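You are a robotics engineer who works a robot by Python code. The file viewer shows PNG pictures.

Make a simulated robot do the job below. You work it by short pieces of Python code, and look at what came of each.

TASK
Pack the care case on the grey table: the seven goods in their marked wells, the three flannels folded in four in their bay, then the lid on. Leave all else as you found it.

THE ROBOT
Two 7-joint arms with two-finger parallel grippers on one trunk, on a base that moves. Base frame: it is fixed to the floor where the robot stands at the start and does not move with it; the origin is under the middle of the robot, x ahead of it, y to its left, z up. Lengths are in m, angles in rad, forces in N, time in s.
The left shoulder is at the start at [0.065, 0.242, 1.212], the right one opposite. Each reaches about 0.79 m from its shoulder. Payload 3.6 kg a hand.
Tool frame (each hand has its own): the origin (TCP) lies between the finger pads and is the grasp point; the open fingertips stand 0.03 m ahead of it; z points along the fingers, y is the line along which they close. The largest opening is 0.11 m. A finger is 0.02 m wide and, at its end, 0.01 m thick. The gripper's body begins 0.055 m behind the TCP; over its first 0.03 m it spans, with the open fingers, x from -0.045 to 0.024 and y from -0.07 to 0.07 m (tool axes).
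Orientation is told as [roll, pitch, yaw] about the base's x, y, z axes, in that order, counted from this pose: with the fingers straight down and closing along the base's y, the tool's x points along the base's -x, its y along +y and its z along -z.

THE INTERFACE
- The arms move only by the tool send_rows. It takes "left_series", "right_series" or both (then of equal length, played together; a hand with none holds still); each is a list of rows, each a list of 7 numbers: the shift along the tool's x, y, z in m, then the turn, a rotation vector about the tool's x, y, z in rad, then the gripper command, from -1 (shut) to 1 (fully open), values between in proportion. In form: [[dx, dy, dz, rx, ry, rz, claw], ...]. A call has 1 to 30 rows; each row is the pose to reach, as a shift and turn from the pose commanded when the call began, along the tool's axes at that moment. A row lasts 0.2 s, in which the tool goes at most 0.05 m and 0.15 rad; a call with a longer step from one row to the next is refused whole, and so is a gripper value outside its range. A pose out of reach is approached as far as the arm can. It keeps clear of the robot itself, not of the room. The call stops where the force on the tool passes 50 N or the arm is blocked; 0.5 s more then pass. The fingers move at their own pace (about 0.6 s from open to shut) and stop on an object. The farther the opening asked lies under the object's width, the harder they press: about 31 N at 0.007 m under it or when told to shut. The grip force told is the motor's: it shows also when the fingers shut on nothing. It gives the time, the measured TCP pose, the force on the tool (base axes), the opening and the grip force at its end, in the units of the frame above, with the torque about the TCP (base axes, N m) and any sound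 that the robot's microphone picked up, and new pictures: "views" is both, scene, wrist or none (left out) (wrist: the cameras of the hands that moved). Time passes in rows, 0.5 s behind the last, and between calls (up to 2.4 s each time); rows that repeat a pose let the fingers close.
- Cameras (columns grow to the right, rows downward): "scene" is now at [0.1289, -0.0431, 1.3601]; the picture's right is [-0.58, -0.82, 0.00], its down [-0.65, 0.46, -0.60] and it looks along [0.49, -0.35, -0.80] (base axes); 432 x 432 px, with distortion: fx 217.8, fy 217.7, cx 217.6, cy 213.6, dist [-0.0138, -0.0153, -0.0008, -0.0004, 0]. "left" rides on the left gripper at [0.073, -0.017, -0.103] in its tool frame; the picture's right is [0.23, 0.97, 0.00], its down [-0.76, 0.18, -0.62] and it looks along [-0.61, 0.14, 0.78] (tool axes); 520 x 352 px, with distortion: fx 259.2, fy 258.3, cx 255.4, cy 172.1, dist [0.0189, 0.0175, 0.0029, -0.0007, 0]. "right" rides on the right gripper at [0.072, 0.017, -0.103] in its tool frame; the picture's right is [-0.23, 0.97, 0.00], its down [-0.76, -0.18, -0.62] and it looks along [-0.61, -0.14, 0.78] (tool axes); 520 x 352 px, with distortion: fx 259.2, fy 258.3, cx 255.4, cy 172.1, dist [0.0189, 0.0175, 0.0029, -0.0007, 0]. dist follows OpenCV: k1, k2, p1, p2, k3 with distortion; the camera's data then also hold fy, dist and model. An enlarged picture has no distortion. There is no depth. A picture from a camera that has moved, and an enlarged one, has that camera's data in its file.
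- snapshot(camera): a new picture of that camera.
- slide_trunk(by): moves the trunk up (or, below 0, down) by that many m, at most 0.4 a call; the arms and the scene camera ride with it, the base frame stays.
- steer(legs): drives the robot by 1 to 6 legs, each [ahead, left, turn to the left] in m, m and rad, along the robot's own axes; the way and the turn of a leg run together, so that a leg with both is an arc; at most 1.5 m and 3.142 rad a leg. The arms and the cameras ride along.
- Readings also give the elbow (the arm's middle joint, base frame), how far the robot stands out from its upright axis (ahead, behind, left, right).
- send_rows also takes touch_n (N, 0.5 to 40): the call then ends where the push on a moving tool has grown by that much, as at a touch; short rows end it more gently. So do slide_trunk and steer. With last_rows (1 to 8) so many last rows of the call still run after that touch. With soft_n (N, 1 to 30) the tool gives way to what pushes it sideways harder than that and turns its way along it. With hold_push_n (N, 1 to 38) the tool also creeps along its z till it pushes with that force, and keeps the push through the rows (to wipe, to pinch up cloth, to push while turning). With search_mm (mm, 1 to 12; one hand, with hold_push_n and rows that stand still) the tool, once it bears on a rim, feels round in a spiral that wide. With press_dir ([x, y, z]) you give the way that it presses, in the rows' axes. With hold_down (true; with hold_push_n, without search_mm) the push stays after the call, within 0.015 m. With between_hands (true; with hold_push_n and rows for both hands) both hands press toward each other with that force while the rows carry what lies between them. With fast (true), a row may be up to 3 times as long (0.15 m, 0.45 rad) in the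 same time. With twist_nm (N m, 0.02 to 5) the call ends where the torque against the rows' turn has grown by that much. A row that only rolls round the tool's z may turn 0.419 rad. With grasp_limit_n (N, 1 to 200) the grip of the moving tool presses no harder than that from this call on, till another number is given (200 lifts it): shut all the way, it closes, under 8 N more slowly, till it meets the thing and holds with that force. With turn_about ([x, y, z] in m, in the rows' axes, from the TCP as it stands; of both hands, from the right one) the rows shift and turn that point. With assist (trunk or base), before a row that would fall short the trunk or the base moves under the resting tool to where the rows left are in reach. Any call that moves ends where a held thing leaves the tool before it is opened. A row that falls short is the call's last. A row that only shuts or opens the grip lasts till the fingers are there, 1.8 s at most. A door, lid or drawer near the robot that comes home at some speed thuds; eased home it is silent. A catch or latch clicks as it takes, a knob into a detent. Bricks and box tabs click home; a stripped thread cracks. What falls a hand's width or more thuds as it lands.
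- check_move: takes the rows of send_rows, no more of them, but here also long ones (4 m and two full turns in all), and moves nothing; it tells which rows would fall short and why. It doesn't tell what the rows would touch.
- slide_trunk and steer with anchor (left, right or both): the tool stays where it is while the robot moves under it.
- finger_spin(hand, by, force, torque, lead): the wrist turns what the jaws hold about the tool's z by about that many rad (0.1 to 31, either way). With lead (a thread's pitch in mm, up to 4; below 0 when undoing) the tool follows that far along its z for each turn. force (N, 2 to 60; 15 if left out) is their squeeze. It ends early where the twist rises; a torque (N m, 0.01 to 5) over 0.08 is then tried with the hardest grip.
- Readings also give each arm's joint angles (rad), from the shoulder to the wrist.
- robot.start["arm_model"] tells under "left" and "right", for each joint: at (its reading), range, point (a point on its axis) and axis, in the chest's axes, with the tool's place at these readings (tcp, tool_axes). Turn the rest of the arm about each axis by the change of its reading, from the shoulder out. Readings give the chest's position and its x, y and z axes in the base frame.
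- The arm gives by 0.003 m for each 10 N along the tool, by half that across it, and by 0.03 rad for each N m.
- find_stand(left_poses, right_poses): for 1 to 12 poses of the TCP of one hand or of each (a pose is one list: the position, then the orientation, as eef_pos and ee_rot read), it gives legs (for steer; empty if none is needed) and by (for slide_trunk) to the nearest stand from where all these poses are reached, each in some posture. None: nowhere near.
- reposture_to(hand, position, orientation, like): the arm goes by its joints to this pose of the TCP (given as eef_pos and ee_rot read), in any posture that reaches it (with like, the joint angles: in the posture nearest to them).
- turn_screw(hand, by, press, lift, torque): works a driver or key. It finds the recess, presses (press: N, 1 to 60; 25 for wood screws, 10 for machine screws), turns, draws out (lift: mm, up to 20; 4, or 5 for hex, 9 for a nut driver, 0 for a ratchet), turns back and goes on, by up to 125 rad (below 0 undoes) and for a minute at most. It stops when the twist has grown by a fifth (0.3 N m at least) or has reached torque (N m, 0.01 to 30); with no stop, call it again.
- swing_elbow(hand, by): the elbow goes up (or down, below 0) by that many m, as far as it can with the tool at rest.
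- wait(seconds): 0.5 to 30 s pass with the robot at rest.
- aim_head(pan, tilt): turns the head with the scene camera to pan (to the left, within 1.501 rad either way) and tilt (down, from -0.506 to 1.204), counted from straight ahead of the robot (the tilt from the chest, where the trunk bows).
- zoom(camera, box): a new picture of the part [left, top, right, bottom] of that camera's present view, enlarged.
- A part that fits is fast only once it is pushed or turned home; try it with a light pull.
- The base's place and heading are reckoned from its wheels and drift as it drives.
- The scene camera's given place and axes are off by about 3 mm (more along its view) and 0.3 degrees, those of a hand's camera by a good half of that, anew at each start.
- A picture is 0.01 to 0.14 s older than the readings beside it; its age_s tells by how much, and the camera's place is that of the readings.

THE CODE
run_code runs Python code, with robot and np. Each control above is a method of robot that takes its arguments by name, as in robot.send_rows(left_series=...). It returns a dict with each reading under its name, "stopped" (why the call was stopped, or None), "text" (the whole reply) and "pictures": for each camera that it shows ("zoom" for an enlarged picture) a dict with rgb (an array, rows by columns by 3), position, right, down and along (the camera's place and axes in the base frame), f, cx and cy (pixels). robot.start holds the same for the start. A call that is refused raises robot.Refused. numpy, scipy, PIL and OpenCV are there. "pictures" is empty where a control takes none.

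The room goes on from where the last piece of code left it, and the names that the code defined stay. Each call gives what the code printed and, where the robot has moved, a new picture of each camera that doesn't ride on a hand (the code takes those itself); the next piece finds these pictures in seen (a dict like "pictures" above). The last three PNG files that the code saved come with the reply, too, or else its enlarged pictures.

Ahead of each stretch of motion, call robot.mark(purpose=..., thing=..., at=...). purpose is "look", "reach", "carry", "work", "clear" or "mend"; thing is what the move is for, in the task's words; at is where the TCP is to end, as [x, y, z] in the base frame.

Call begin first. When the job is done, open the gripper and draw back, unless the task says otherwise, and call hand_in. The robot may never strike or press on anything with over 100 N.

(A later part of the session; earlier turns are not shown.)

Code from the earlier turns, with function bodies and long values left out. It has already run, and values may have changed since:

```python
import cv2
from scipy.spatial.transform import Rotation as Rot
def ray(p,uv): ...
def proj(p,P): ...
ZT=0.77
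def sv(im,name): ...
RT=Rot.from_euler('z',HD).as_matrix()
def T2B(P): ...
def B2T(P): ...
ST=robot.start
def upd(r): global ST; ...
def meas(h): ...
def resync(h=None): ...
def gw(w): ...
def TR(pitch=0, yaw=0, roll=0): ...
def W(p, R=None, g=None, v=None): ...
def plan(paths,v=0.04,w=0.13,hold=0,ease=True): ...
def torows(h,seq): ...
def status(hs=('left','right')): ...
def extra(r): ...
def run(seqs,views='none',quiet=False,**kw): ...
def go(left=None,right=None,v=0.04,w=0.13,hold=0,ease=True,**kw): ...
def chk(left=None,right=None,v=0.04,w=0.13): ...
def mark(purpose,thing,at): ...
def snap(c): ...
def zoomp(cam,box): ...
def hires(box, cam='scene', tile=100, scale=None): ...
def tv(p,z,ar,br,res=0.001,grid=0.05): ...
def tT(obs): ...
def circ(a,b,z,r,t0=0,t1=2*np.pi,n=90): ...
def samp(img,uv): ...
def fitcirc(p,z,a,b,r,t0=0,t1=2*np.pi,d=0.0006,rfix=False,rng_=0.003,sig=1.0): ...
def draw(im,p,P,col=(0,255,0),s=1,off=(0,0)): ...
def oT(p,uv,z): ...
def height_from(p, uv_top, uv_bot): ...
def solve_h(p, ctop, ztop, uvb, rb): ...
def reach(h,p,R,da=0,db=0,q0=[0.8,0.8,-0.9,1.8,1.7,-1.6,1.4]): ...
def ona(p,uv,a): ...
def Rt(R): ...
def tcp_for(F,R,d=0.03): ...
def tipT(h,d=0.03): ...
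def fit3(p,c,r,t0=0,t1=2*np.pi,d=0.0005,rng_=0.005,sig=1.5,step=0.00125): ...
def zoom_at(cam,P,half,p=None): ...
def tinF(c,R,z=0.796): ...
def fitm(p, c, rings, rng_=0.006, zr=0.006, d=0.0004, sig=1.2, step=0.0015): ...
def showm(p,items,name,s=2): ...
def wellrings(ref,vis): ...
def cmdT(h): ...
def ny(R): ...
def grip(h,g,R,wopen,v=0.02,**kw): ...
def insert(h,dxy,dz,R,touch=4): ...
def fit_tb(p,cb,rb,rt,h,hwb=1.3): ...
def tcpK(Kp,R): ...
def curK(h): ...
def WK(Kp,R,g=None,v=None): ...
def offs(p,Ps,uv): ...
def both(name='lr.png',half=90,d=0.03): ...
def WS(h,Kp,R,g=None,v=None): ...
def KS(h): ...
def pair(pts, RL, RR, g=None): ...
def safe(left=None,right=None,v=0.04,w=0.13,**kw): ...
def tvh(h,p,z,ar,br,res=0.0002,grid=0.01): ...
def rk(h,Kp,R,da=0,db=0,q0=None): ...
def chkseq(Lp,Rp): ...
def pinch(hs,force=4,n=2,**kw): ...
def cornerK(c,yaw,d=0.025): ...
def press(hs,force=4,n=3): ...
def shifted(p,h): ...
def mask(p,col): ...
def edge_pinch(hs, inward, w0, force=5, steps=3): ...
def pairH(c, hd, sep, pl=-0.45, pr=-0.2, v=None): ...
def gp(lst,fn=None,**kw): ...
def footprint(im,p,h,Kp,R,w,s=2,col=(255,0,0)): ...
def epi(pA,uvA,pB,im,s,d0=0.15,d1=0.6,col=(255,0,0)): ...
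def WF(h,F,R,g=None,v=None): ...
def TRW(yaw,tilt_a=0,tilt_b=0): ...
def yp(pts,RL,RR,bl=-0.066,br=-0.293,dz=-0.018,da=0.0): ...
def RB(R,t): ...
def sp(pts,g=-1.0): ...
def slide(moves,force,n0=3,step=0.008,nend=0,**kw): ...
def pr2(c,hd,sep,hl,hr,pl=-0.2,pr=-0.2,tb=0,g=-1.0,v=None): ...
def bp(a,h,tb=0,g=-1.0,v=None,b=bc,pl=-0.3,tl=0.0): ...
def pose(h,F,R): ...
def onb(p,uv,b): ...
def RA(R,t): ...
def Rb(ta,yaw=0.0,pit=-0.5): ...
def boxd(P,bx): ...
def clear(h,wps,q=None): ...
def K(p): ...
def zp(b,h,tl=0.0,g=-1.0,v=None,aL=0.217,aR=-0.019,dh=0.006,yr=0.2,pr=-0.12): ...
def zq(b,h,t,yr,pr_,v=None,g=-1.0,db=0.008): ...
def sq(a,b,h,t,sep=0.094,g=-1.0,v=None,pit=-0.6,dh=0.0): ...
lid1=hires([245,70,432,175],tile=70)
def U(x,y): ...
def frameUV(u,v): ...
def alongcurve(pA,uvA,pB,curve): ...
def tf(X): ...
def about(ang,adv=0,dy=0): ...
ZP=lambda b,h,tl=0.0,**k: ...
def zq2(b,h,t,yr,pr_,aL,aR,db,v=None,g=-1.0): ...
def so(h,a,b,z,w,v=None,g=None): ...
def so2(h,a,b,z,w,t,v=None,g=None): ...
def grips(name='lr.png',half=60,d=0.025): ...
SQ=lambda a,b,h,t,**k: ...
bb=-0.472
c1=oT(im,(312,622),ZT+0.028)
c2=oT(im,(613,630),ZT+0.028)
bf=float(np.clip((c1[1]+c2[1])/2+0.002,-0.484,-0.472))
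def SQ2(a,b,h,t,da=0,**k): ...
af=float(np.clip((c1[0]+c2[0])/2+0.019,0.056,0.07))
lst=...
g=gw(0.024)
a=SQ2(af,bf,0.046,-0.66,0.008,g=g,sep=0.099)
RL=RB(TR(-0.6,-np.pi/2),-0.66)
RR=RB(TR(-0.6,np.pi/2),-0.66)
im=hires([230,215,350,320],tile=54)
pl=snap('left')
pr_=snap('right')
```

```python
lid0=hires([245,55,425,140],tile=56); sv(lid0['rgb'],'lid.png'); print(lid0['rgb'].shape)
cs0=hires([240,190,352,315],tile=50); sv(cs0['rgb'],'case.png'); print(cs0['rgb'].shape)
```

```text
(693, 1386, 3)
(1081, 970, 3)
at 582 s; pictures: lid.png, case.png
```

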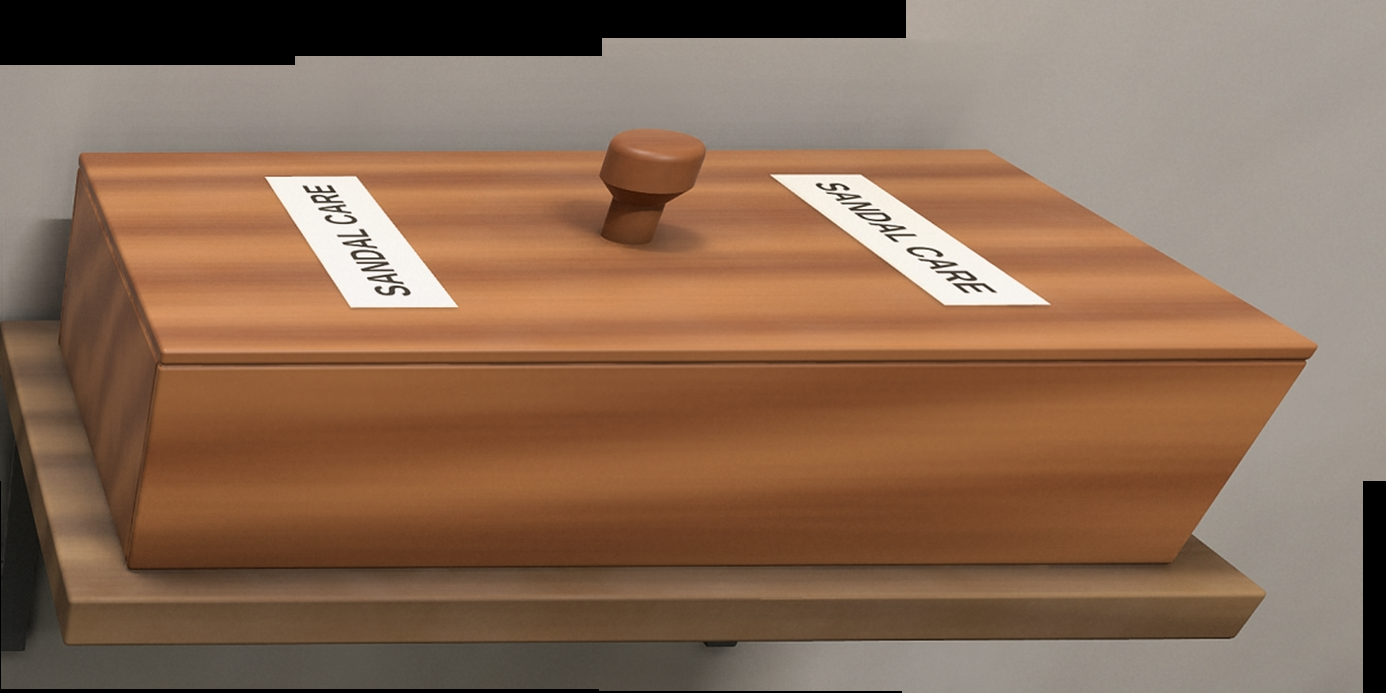

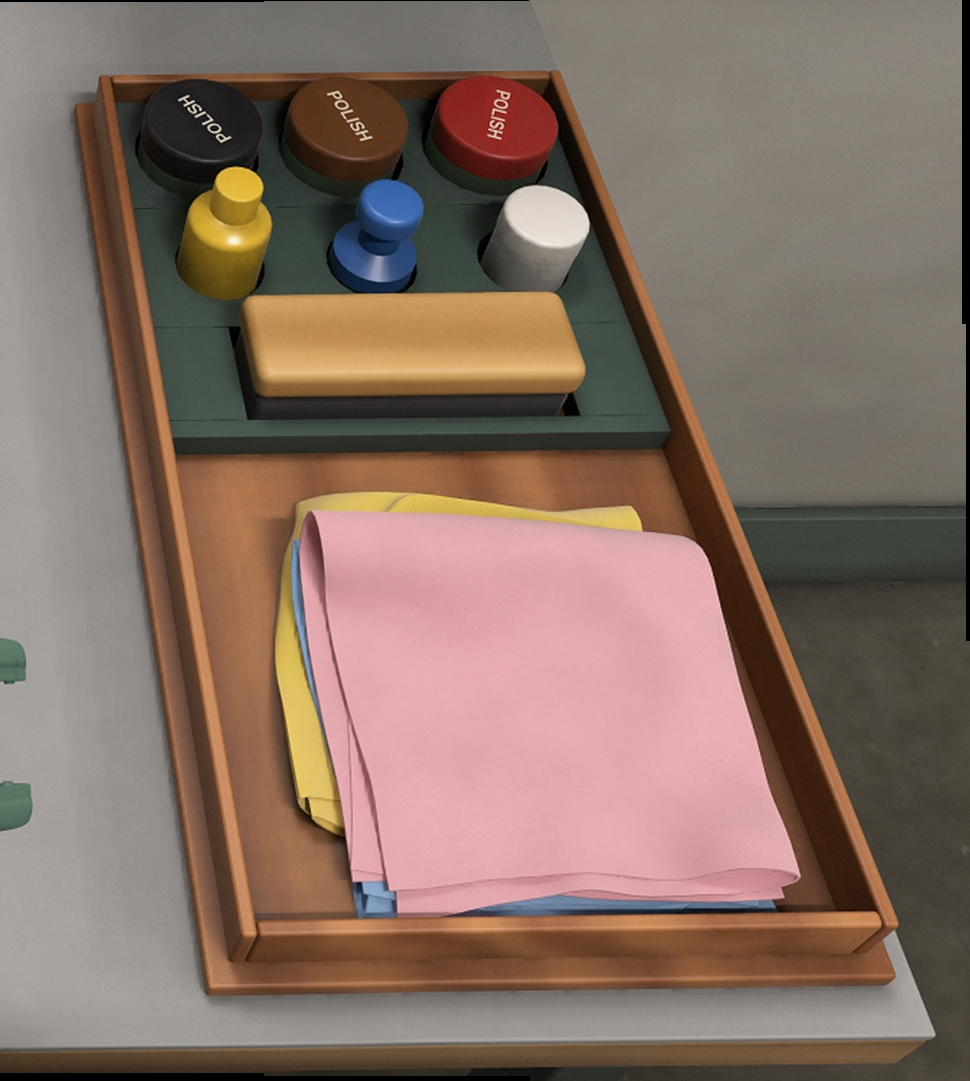

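```python
from scipy.optimize import least_squares
def boxpt(x,sa,sb,top):
    ca,cb,yaw,La,Lb,z0,H=x[:7]; c,s=np.cos(yaw),np.sin(yaw)
    da,db=sa*La/2,sb*Lb/2
    return np.array([ca+c*da-s*db,cb+s*da+c*db,z0+H*top])
obs0=[((-1,1,1),(159,351)),((-1,-1,1),(1320,345)),((1,1,1),(79,153)),((1,-1,1),(988,149)),((-1,1,0),(127,569)),((-1,-1,0),(1171,563)),((1,1,0),(58,343))]
obs1=[((-1,1,1),(187,349)),((1,1,1),(98,124)),((1,-1,1),(943,120)),((-1,1,0),(150,535)),((1,1,0),(76,291))]
def res(x,fix=None):
    r=[]
    for k,uv in obs0: r+=list(proj(lid0,T2B(boxpt(x,*k)))-uv)
    for k,uv in obs1: r+=list(proj(lid1,T2B(boxpt(x,*k)+[x[7],x[8],0]))-uv)
    r+=[x[7]/0.002,x[8]/0.004]
    if fix: r.append((x[5]-fix)/0.0002)
    return np.array(r)
for fix in (None,1.094):
    s=least_squares(res,[0.47,-0.555,0,0.215,0.385,1.094,0.09,0,0],args=(fix,)); print(s.x.round(4),np.abs(s.fun).max().round(1))
xl=s.x
zt=xl[5]+xl[6]
print('stem base',oT(lid0,(626,233),zt).round(4))
for uv in [(658,143),(650,178)]: print(ona(lid0,uv,xl[0]).round(4))
print('head dia',np.linalg.norm(ona(lid0,(609,143),xl[0])-ona(lid0,(706,143),xl[0])),'stem dia',np.linalg.norm(ona(lid0,(602,232),xl[0])-ona(lid0,(653,232),xl[0])))
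print('case')
for nm,uv,h in [('wNL',(239,935),.034),('wNR',(899,926),.034),('wFL',(98,76),.034),('wFR',(561,70),.034),('wNLb',(229,962),.008),('lNL',(204,988),.008),('lFL',(75,103),.008),('lNR',(896,978),.008),('tableNR',(936,1036),0),('tableN',(50,1048),0)]:
    print(nm,oT(cs0,uv,ZT+h).round(4))
```

```text
[ 0.4521 -0.5462  0.0007  0.2072  0.3675  1.1059  0.0707  0.0001  0.001 ] 3.1
[ 0.4808 -0.5599  0.0009  0.2165  0.3844  1.094   0.0739 -0.0054  0.001 ] 3.4
stem base [ 0.4865 -0.5625  1.168 ]
[ 0.4808 -0.56    1.1983]
[ 0.4808 -0.5615  1.1874]
head dia 0.03523523652425124 stem dia 0.01922780833587167
case
wNL [ 0.0215 -0.3764  0.804 ]
wNR [ 0.0225 -0.5749  0.804 ]
wFL [ 0.3859 -0.3747  0.804 ]
wFR [ 0.3879 -0.5744  0.804 ]
wNLb [ 0.0226 -0.378   0.778 ]
lNL [ 0.0149 -0.3691  0.778 ]
lFL [ 0.3953 -0.3686  0.778 ]
lNR [ 0.016  -0.5829  0.778 ]
tableNR [ 0.0014 -0.5929  0.77  ]
tableN [ 0.0002 -0.3212  0.77  ]
at 582 s; pictures: none, as the robot has not moved
```

```python
g=gw(0.065)
Lw=[WF('left',[0.07,-0.2,ZT+0.125],RB(TR(-0.85,-np.pi/2),-0.2),gw(0.05)),WF('left',[0.10,-0.10,ZT+0.11],TR(-1.05,-np.pi/2),gw(0.09))]
Rw=[WF('right',[0.17,-0.58,1.06],TR(-0.5,0.85),gw(0.045)),WF('right',[0.26,-0.557,1.25],TR(-0.55,0.0),g)]
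clear('right',Rw); r=chk(left=Lw,right=Rw)
```

```text
right err 0.0000 elb [-0.16 -0.78  1.2 ] wr [ 0.098 -0.66   1.266] axis-shelf 0.209 [ 1.46  1.29 -1.1   1.86  2.2  -1.6   0.17]
right err 0.0001 elb [-0.06 -0.71  1.31] wr [ 0.143 -0.558  1.451] axis-shelf 0.278 [ 2.11  0.85 -1.38  1.51  2.15 -2.01  1.3 ]
CHECK 14 rows: every row is in reach
at 582 s; pictures: scene
```

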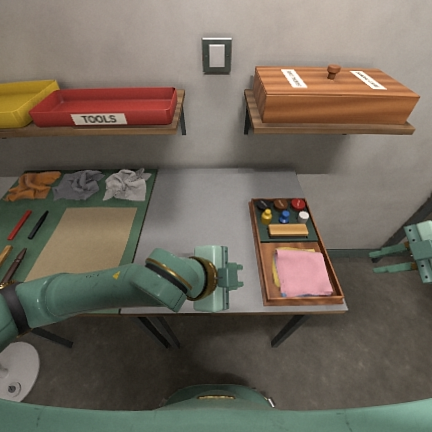

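```python
mark('reach','lid',[0.26,-0.557,1.25])
r=safe(left=Lw,right=Rw)
if not r['stopped']:
    mark('reach','lid',[0.36,-0.557,1.25])
    r=upd(robot.steer(legs=[[0.10,0,0]])); resync(); status(); extra(r)
lid2=hires([245,65,432,170],tile=60); sv(lid2['rgb'],'lid.png')
cs2=hires([245,210,375,365],tile=56); sv(cs2['rgb'],'case.png'); print(lid2['rgb'].shape,cs2['rgb'].shape)
pl=snap('left'); pr_=snap('right')
sv(np.hstack([cv2.resize(pl['rgb'],None,fx=1.5,fy=1.5),cv2.resize(pr_['rgb'],None,fx=1.5,fy=1.5)]),'lr.png')
```

```text
CHECK 14 rows: every row is in reach
L T [ 0.0938 -0.09    0.9061] rpy [ 0.009 -1.051 -1.577] F [ 0.  -0.7  0. ] w 0.0902 gf 0.1 q [ 0.72  0.99 -0.99  1.81  2.32 -1.01 -1.05] elb [-0.14  0.24  1.06]
R T [ 0.2404 -0.5611  1.2902] rpy [ 0.01  -0.553 -0.001] F [-4.7  0.3 -0.1] w 0.0653 gf 0.2 q [ 1.94  0.83 -1.12  1.52  2.14 -2.2   1.39] elb [-0.04 -0.7   1.28]
  >> left joints allow a turn about the tool's z of: [2.443, -4.538]
  >> right joints allow a turn about the tool's z of: [1.745, -4.712]
L T [ 0.194  -0.0905  0.9062] rpy [ 0.01  -1.049 -1.578] F [ 0.1 -0.3 -0.1] w 0.0902 gf 0.0 q [ 0.72  0.99 -0.99  1.81  2.32 -1.01 -1.05] elb [-0.04  0.24  1.06]
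R T [ 0.341  -0.5611  1.2904] rpy [ 0.01  -0.552 -0.001] F [-4.7  0.2 -0.1] w 0.0653 gf 0.0 q [ 1.94  0.83 -1.12  1.51  2.14 -2.2   1.39] elb [ 0.06 -0.7   1.28]
(792, 1354, 3) (1200, 1013, 3)
at 587 s; pictures: scene, lid.png, case.png, lr.png
```

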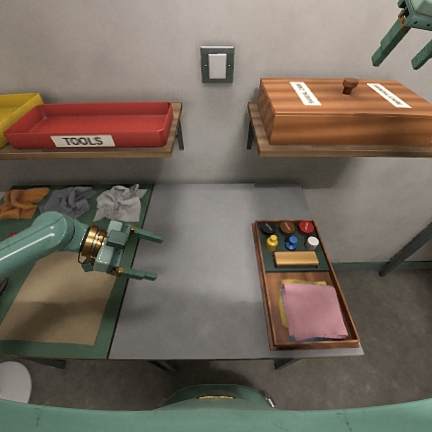

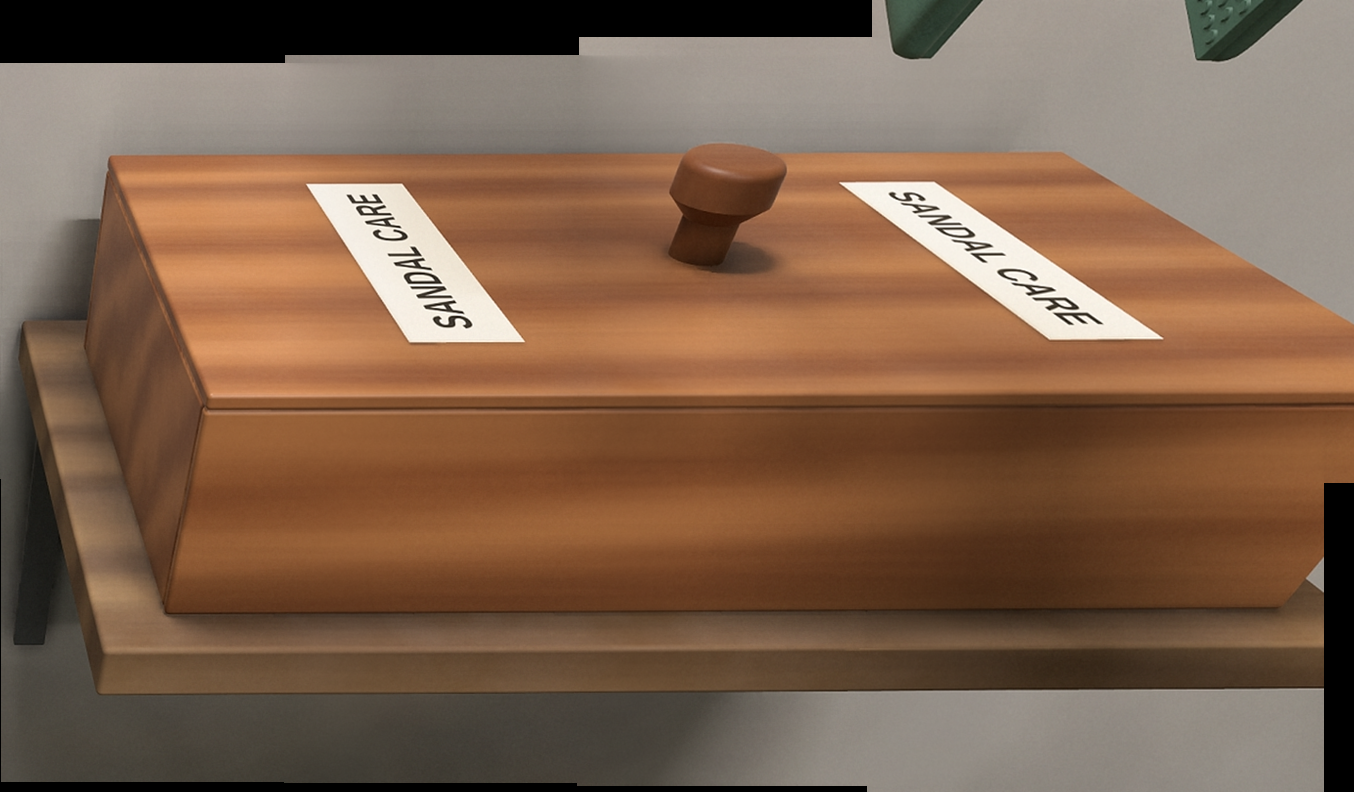

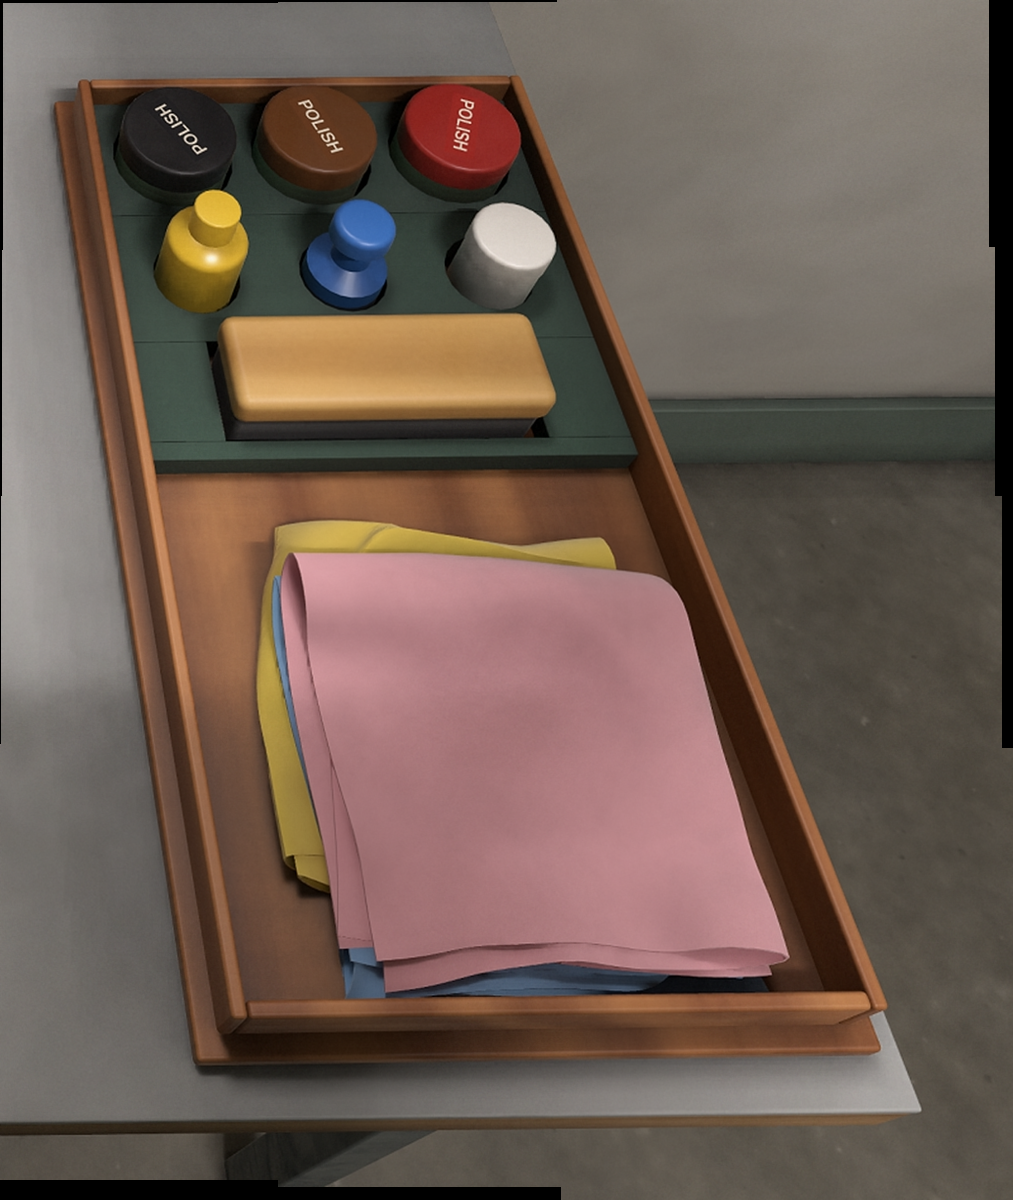

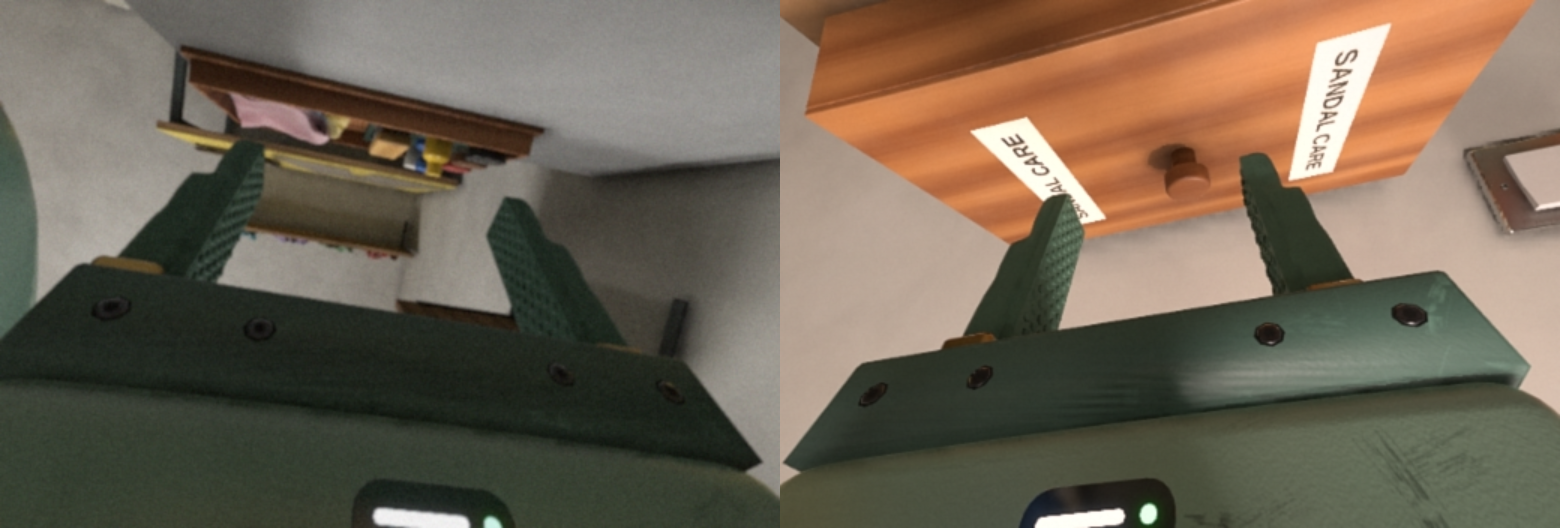

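```python
hr=hires([0,0,520,190],cam='right',tile=190); print(hr['rgb'].shape); sv(hr['rgb'],'hr.png')
zk=zoomp('right',[235,85,310,145]); sv(cv2.resize(zk['rgb'],None,fx=2,fy=2,interpolation=cv2.INTER_CUBIC),'z2.png')
```

```text
(353, 980, 3)
at 587 s; pictures: hr.png, z2.png
```

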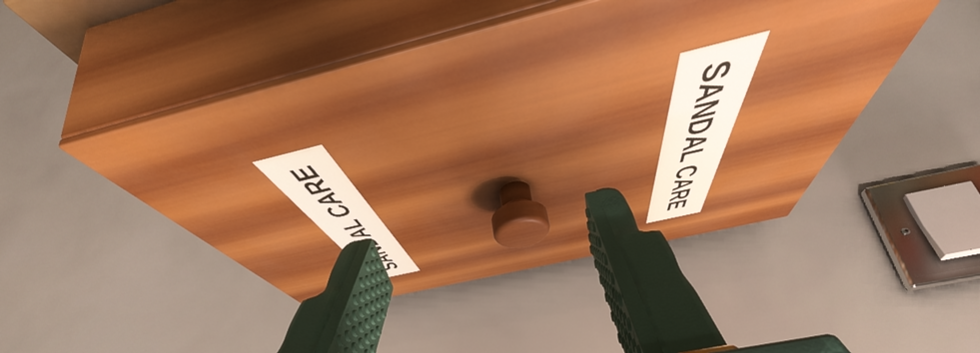

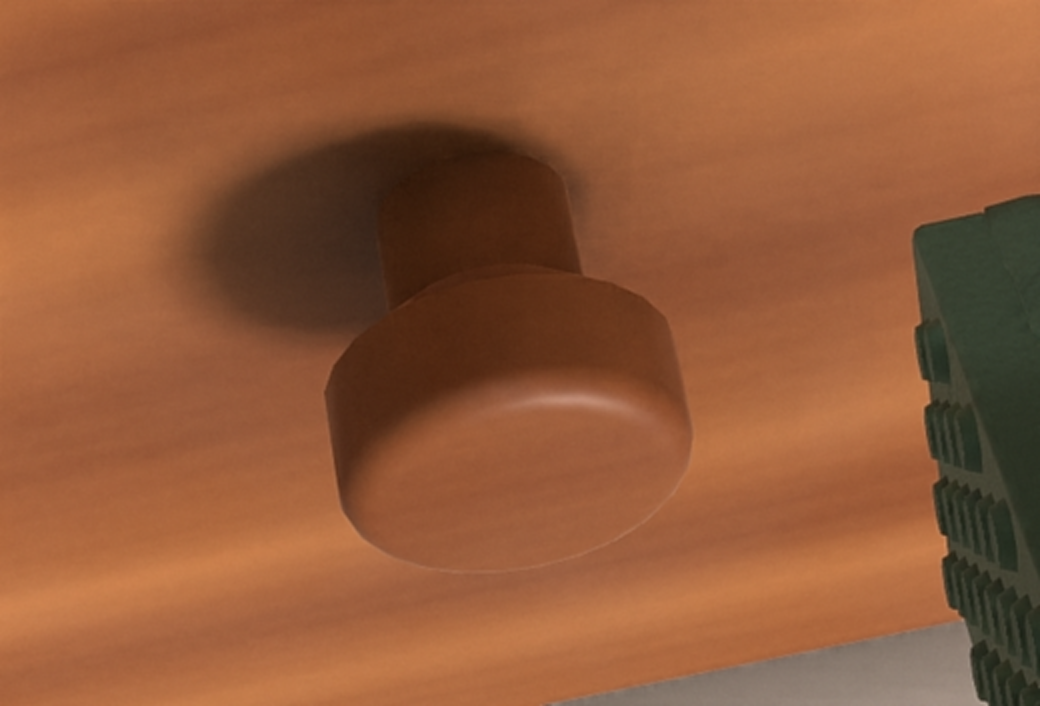

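```python
obs2=[((-1,1,1),(204,397)),((1,1,1),(109,156)),((1,-1,1),(1063,152)),((-1,1,0),(164,613)),((-1,-1,0),(1277,607)),((1,1,0),(84,350))]
def res2(x):
    r=[]
    for k,uv in obs2: r+=list(proj(lid2,T2B(boxpt(x,*k)))-uv)
    r.append((x[4]-0.3805)/0.0001)
    return np.array(r)
s=least_squares(res2,[0.47,-0.555,0,0.215,0.38,1.094,0.07]); x2=s.x; print(x2.round(4),np.abs(s.fun).max())
zt=x2[5]+x2[6]; c2=np.array([x2[0],x2[1],zt]); Q2=Rot.from_euler('z',x2[2]).as_matrix()
lab={'Lfl':(306,184),'Lfr':(403,184),'Lnr':(525,342),'Lnl':(410,342),'Rfl':(838,182),'Rfr':(935,181),'Rnr':(1164,339),'Rnl':(1050,340)}
LP={k:Q2.T@(oT(lid2,uv,zt+0.0003)-c2) for k,uv in lab.items()}
for k in LP: print(k,LP[k].round(4))
LP.update({'tNR':np.array([-x2[3]/2,-x2[4]/2,0]),'tFL':np.array([x2[3]/2,x2[4]/2,0]),'bNR':np.array([-x2[3]/2,-x2[4]/2,-x2[6]])})
ho={'Lnl':(770,30),'Lnr':(680,53),'Lfr':(646,223),'Lfl':(700,211),'Rnl':(322,145),'Rnr':(252,162),'Rfl':(420,270),'tNR':(59,146),'tFL':(788,215),'bNR':(85,28)}
def res3(x):
    Q=Rot.from_rotvec(x[3:6]).as_matrix()
    return np.concatenate([proj(hr,T2B(x[:3]+Q@LP[k]))-uv for k,uv in ho.items()])
s=least_squares(res3,np.r_[c2,0,0,0]); x3=s.x; print('arm frame top centre',x3.round(4),np.abs(s.fun).max(),'diff',(x3[:3]-c2).round(4))
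print('knob top scene',ona(lid2,(733,160),c2[0]).round(4),'arm',ona(zk,(517/2,470/2),x3[0]).round(4),'stem base arm',ona(zk,(473/2,200/2),x3[0]).round(4))
print('head dia',np.linalg.norm(ona(zk,(338/2,480/2),x3[0])-ona(zk,(692/2,425/2),x3[0])),'head low',ona(zk,(500/2,365/2),x3[0]).round(4))
print('case')
CW={}
for nm,uv,h in [('wNL',(231,1018),.034),('wNR',(887,1008),.034),('wFL',(79,80),.034),('wFR',(519,75),.034),('lNL',(194,1061),.008),('lFL',(54,102),.008),('lNR',(881,1049),.008),('tableNR',(921,1110),0),('tableN',(20,1122),0)]:
    CW[nm]=oT(cs2,uv,ZT+h); print(nm,CW[nm].round(4))
```

```text
[ 0.4716 -0.5577  0.0004  0.212   0.3805  1.0956  0.0738] 3.7200161071119737
Lfl [0.0739 0.119  0.0003]
Lfr [0.0736 0.0818 0.0003]
Lnr [-0.0707  0.0825  0.0003]
Lnl [-0.0704  0.119   0.0003]
Rfl [ 0.0745 -0.0857  0.0003]
Rfr [ 0.0753 -0.1235  0.0003]
Rnr [-0.0701 -0.1219  0.0003]
Rnl [-0.0706 -0.0851  0.0003]
arm frame top centre [ 0.466  -0.5546  1.1705  0.0001  0.001   0.0025] 1.3688390553274417 diff [-0.0056  0.0032  0.0011]
knob top scene [ 0.4716 -0.5574  1.1995] arm [ 0.466  -0.5558  1.1995] stem base arm [ 0.466  -0.5555  1.1702]
head dia 0.03245239705906471 head low [ 0.466  -0.5557  1.1884]
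case
wNL [ 0.0194 -0.3773  0.804 ]
wNR [ 0.0204 -0.5749  0.804 ]
wFL [ 0.384  -0.3762  0.804 ]
wFR [ 0.3853 -0.5742  0.804 ]
lNL [ 0.0125 -0.3698  0.778 ]
lFL [ 0.3923 -0.369   0.778 ]
lNR [ 0.014  -0.5833  0.778 ]
tableNR [-0.0008 -0.593   0.77  ]
tableN [-0.0018 -0.3154  0.77  ]
at 587 s; pictures: none, as the robot has not moved
```

```python
Rk=TR(-0.55,0.0)
Fk=np.array([0.4727,-0.5556,1.183]); zt_=(RT.T@Rk)[:,2]
WA=lambda F,R,g=None,v=None: W(tcp_for(np.array(F,float),R),R,g,v)
Rw=[WA(Fk-0.05*zt_,Rk,g,0.035),WA(Fk,Rk,gw(0.055),0.02)]
clear('right',Rw)
mark('reach','lid',Fk)
r=safe(right=Rw)
zk=zoom_at('right',tipT('right',0.02),80); sv(cv2.resize(zk['rgb'],None,fx=2,fy=2,interpolation=cv2.INTER_CUBIC),'z2.png')
z_=zoomp('scene',[320,55,380,115]); sv(cv2.resize(z_['rgb'],None,fx=2,fy=2,interpolation=cv2.INTER_CUBIC),'h.png')
```

```text
right err 0.0001 elb [ 0.1  -0.65  1.27] wr [ 0.331 -0.556  1.413] axis-shelf 0.208 [ 1.86  0.61 -1.12  1.12  1.85 -1.98  1.07]
right err 0.0000 elb [ 0.11 -0.64  1.25] wr [ 0.358 -0.556  1.371] axis-shelf 0.166 [ 1.78  0.58 -1.12  1.04  1.74 -1.85  0.97]
CHECK 7 rows: every row is in reach
R T [ 0.4574 -0.5553  1.2072] rpy [ 0.004 -0.548  0.   ] F [-5.3  0.1  0. ] w 0.0563 gf 0.1 q [ 1.76  0.57 -1.06  1.05  1.72 -1.88  0.98] elb [ 0.11 -0.64  1.24]
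  >> right joints allow a turn about the tool's z of: [2.094, -3.84]
at 589 s; pictures: scene, z2.png, h.png
```

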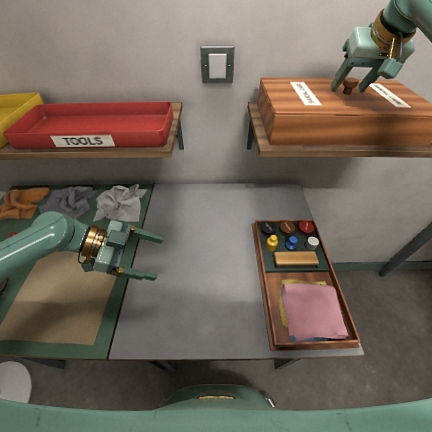

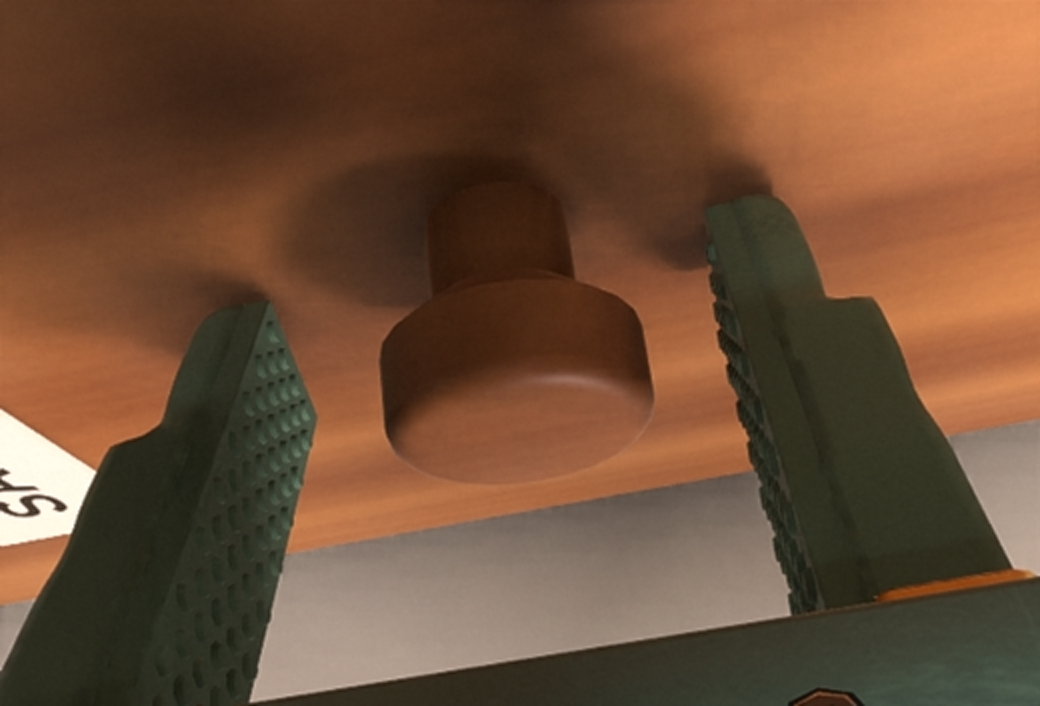

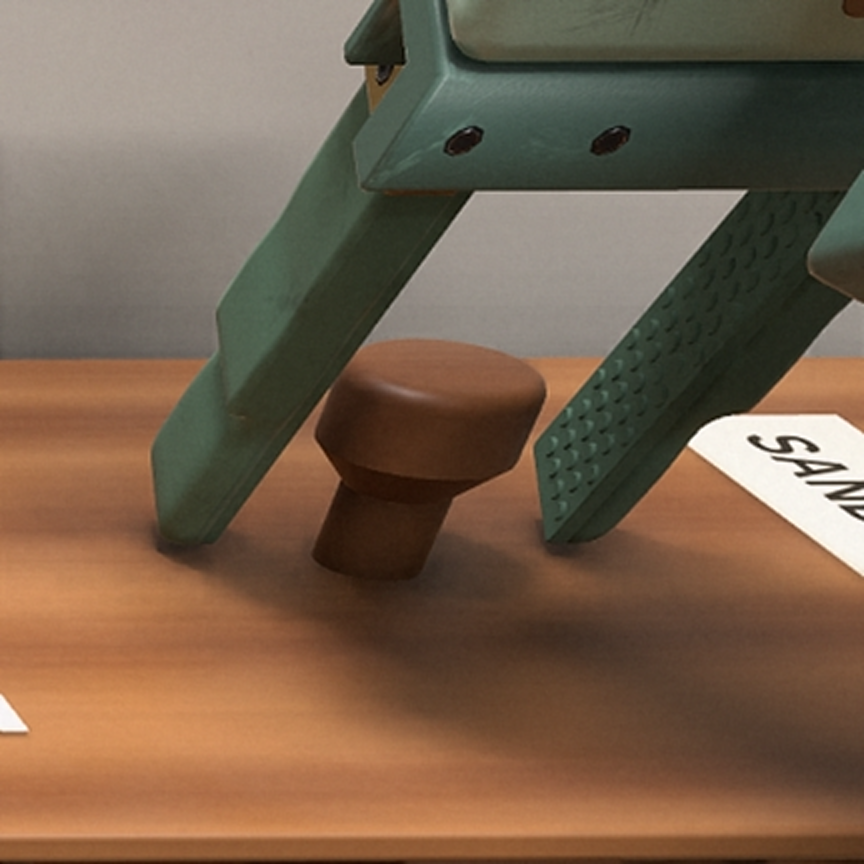

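```python
zs_=z_
Kt,e=tT([(zs_,(547/2,543/2)),(zk,(268/2,303/2))]); print('K tri',Kt.round(4),e)
Hd,e=tT([(zs_,(440/2,370/2)),(zk,(521/2,425/2))]); print('knob top tri',Hd.round(4),e)
Sb,e=tT([(zs_,(367/2,555/2)),(zk,(498/2,215/2))]); print('stem base tri',Sb.round(4),e)
p_,R_=meas('right'); Rt_=RT.T@R_; F_=B2T(p_)+0.03*Rt_[:,2]; print('K arm',(F_+0.01*Rt_[:,0]-0.028*Rt_[:,1]).round(4))
# hand camera only: depth from head width
d1=ray(zk,(383/2,420/2))[0]; d2=ray(zk,(654/2,385/2))[0]; ang=np.arccos(d1@d2/np.linalg.norm(d1)/np.linalg.norm(d2)); dist=0.0165/np.sin(ang/2)
dm=ray(zk,(519/2,402/2))[0]; Hc=B2T(np.array(zk['position'])+dm/np.linalg.norm(dm)*dist); print('head by size',Hc.round(4),'in tool',(Rt_.T@(Hc-F_)).round(4))
print('tri in tool',(Rt_.T@(Hd-[0,0,0.005]-Kt)+[0.01,-0.028,0]).round(4))
```

```text
K tri [ 0.4719 -0.5896  1.1723] [0.0005, 0.0005]
knob top tri [ 0.4693 -0.5564  1.1996] [0.0008, 0.0008]
stem base tri [ 0.4641 -0.5546  1.1725] [0.0011, 0.0011]
K arm [ 0.4645 -0.5832  1.1763]
head by size [ 0.465  -0.556   1.1976] in tool [-0.0015 -0.0007 -0.0178]
tri in tool [ 0.0005  0.0053 -0.0202]
at 589 s; pictures: none, as the robot has not moved
```

```python
mark('reach','lid',Fk)
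r=go(right=[WA(Fk,Rk,-1.0)],hold=2)
F0=np.array(ST['right_contact_force']); 
mark('carry','lid',Fk+[-0.01,0,0.025])
r=safe(right=[WA(Fk+[-0.008,0,0.025],Rk,-1.0,0.012)])
print(np.array(ST['right_contact_force'])-F0, ST['right_ft_torque'])
lid3=hires([245,55,432,160],tile=60); sv(lid3['rgb'],'lid.png')
zk=zoom_at('right',tipT('right',0.02),80); sv(cv2.resize(zk['rgb'],None,fx=2,fy=2,interpolation=cv2.INTER_CUBIC),'z2.png')
```

```text
R T [ 0.458  -0.5559  1.2074] rpy [ 0.004 -0.546  0.002] F [-4.1  0.1  0.2] w 0.031 gf 31.1 q [ 1.76  0.56 -1.06  1.04  1.72 -1.88  0.97] elb [ 0.11 -0.64  1.24]
  >> right joints allow a turn about the tool's z of: [2.094, -3.84]
CHECK 4 rows: every row is in reach
R T [ 0.4503 -0.5552  1.2325] rpy [ 0.003 -0.545  0.001] F [-4.7  0.4 -3.9] w 0.031 gf 30.7 q [ 1.81  0.56 -1.06  1.04  1.77 -1.95  1.  ] elb [ 0.11 -0.64  1.25]
  >> right joints allow a turn about the tool's z of: [1.92, -4.014]
[-0.6  0.1 -4.1] [0.13, -0.51, -0.03]
at 591 s; pictures: scene, lid.png, z2.png
```

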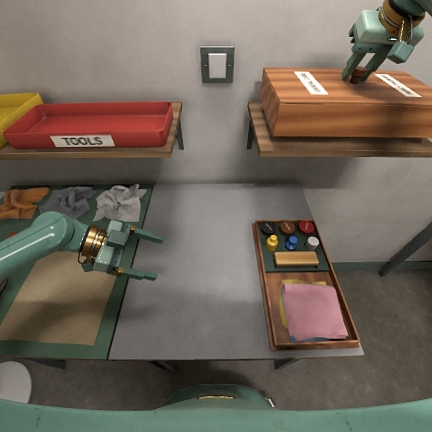

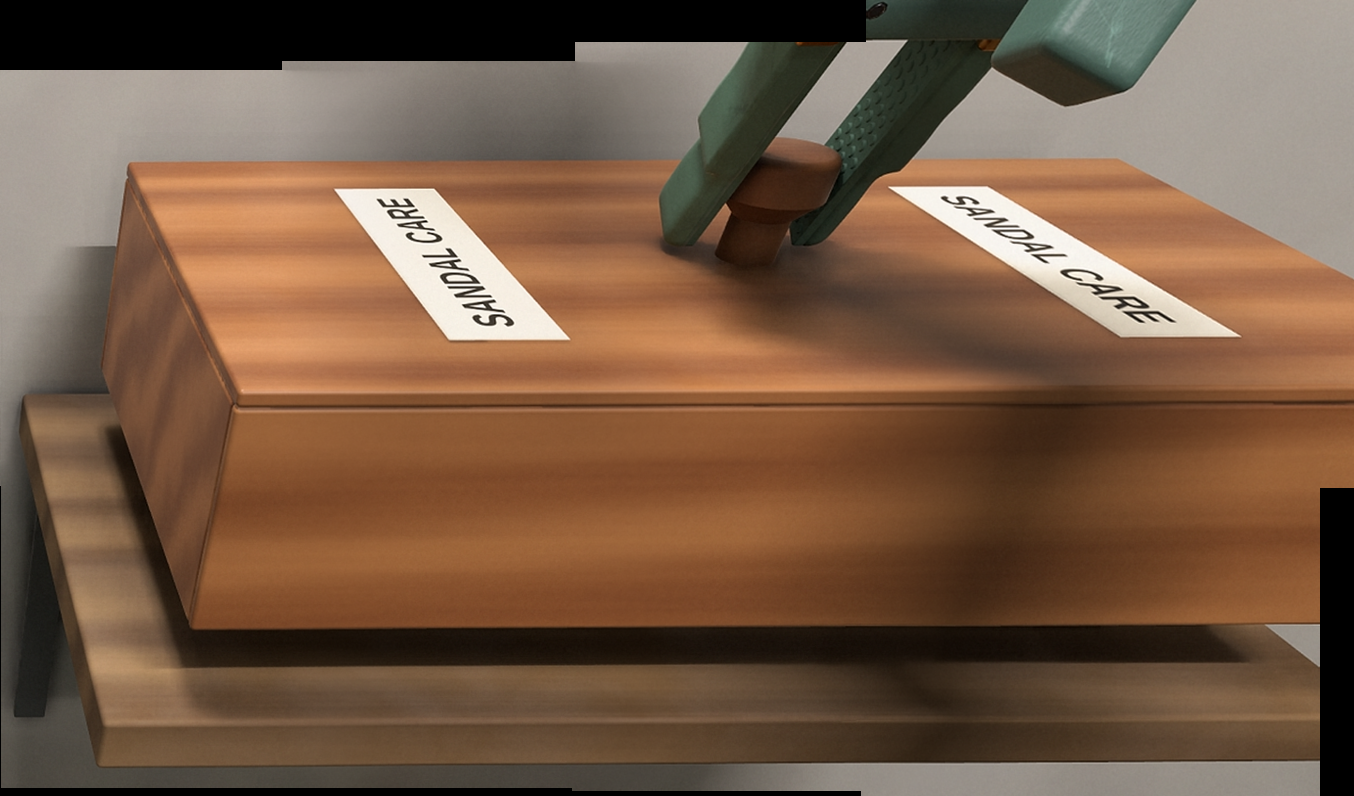

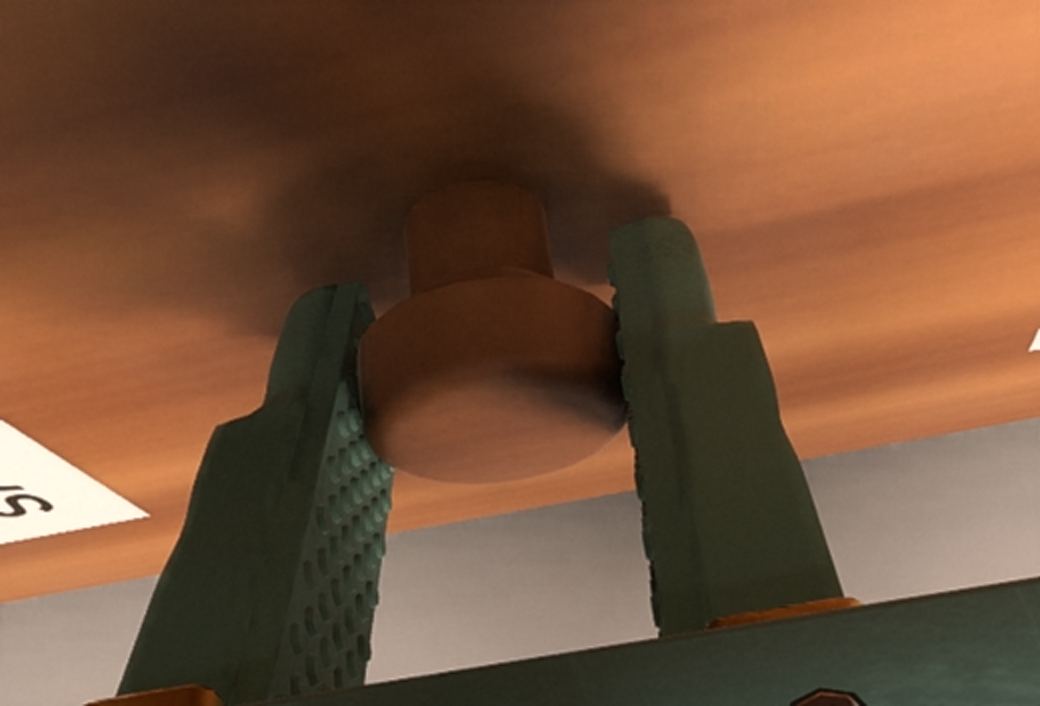

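```python
print('shelf corner',oT(lid2,(104,656),1.0956).round(3))
def LW(C,psi,v=None,g=-1.0):
    Q=Rot.from_euler('z',psi).as_matrix()
    return WA(np.array(C,float)+Q@np.array([0.0067,0,0.0125]),RT@Q@RT.T@Rk,g,v)
Rw=[LW([0.33,-0.56,1.2],0),LW([0.215,-0.57,1.19],0),LW([0.198,-0.575,1.12],0.02),LW([0.198,-0.565,1.035],0.1),LW([0.205,-0.515,0.985],0.8),LW([0.202,-0.477,0.955],np.pi/2)]
clear('right',Rw); r=chk(right=Rw+[LW([0.202,-0.477,0.86],np.pi/2)],w=0.1)
```

```text
shelf corner [ 0.34  -0.344  1.096]
right err 0.0001 elb [ 0.04 -0.73  1.25] wr [ 0.222 -0.56   1.4  ] axis-shelf 0.202 [ 1.86  0.95 -1.17  1.73  2.07 -2.07  1.42]
right err 0.0000 elb [-0.04 -0.78  1.25] wr [ 0.107 -0.57   1.39 ] axis-shelf 0.248 [ 1.94  1.24 -1.18  2.17  2.28 -2.12  1.63]
right err 0.0000 elb [-0.08 -0.79  1.23] wr [ 0.09  -0.577  1.32 ] axis-shelf 0.216 [ 1.78  1.39 -1.22  2.34  2.04 -1.87  1.51]
right err 0.0001 elb [-0.1  -0.79  1.21] wr [ 0.09  -0.576  1.235] axis-shelf 0.185 [ 1.58  1.45 -1.35  2.42  1.67 -1.55  1.36]
right err 0.0001 elb [-0.08 -0.79  1.19] wr [ 0.13  -0.593  1.185] axis-shelf 0.163 [ 1.42  1.39 -1.37  2.26  1.78 -1.18  0.39]
right err 0.0001 elb [-0.02 -0.77  1.16] wr [ 0.202 -0.585  1.155] axis-shelf 0.138 [ 1.33  1.17 -1.3   1.97  2.23 -1.4  -0.48]
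CHECK 29 rows: every row is in reach
at 591 s; pictures: scene
```

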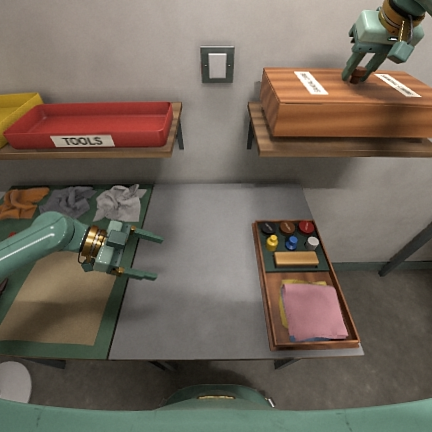

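```python
mark('carry','lid',[0.202,-0.477,0.97])
r=safe(right=Rw,v=0.03,w=0.1)
c3=hires([245,185,410,385],tile=66); sv(c3['rgb'],'case.png'); print(c3['rgb'].shape)
hl=hires([90,0,400,160],cam='left',tile=80); sv(hl['rgb'],'l.png'); print(hl['rgb'].shape)
```

```text
CHECK 30 rows: every row is in reach
R T [ 0.2018 -0.486   0.993 ] rpy [-0.005 -0.55   1.567] F [-0.9  0.8 -1.5] w 0.031 gf 30.6 q [ 1.29  1.17 -1.25  1.98  2.21 -1.41 -0.47] elb [-0.03 -0.77  1.16]
  >> right joints allow a turn about the tool's z of: [3.665, -2.618]
(1326, 1107, 3)
(705, 1531, 3)
at 597 s; pictures: scene, case.png, l.png
```

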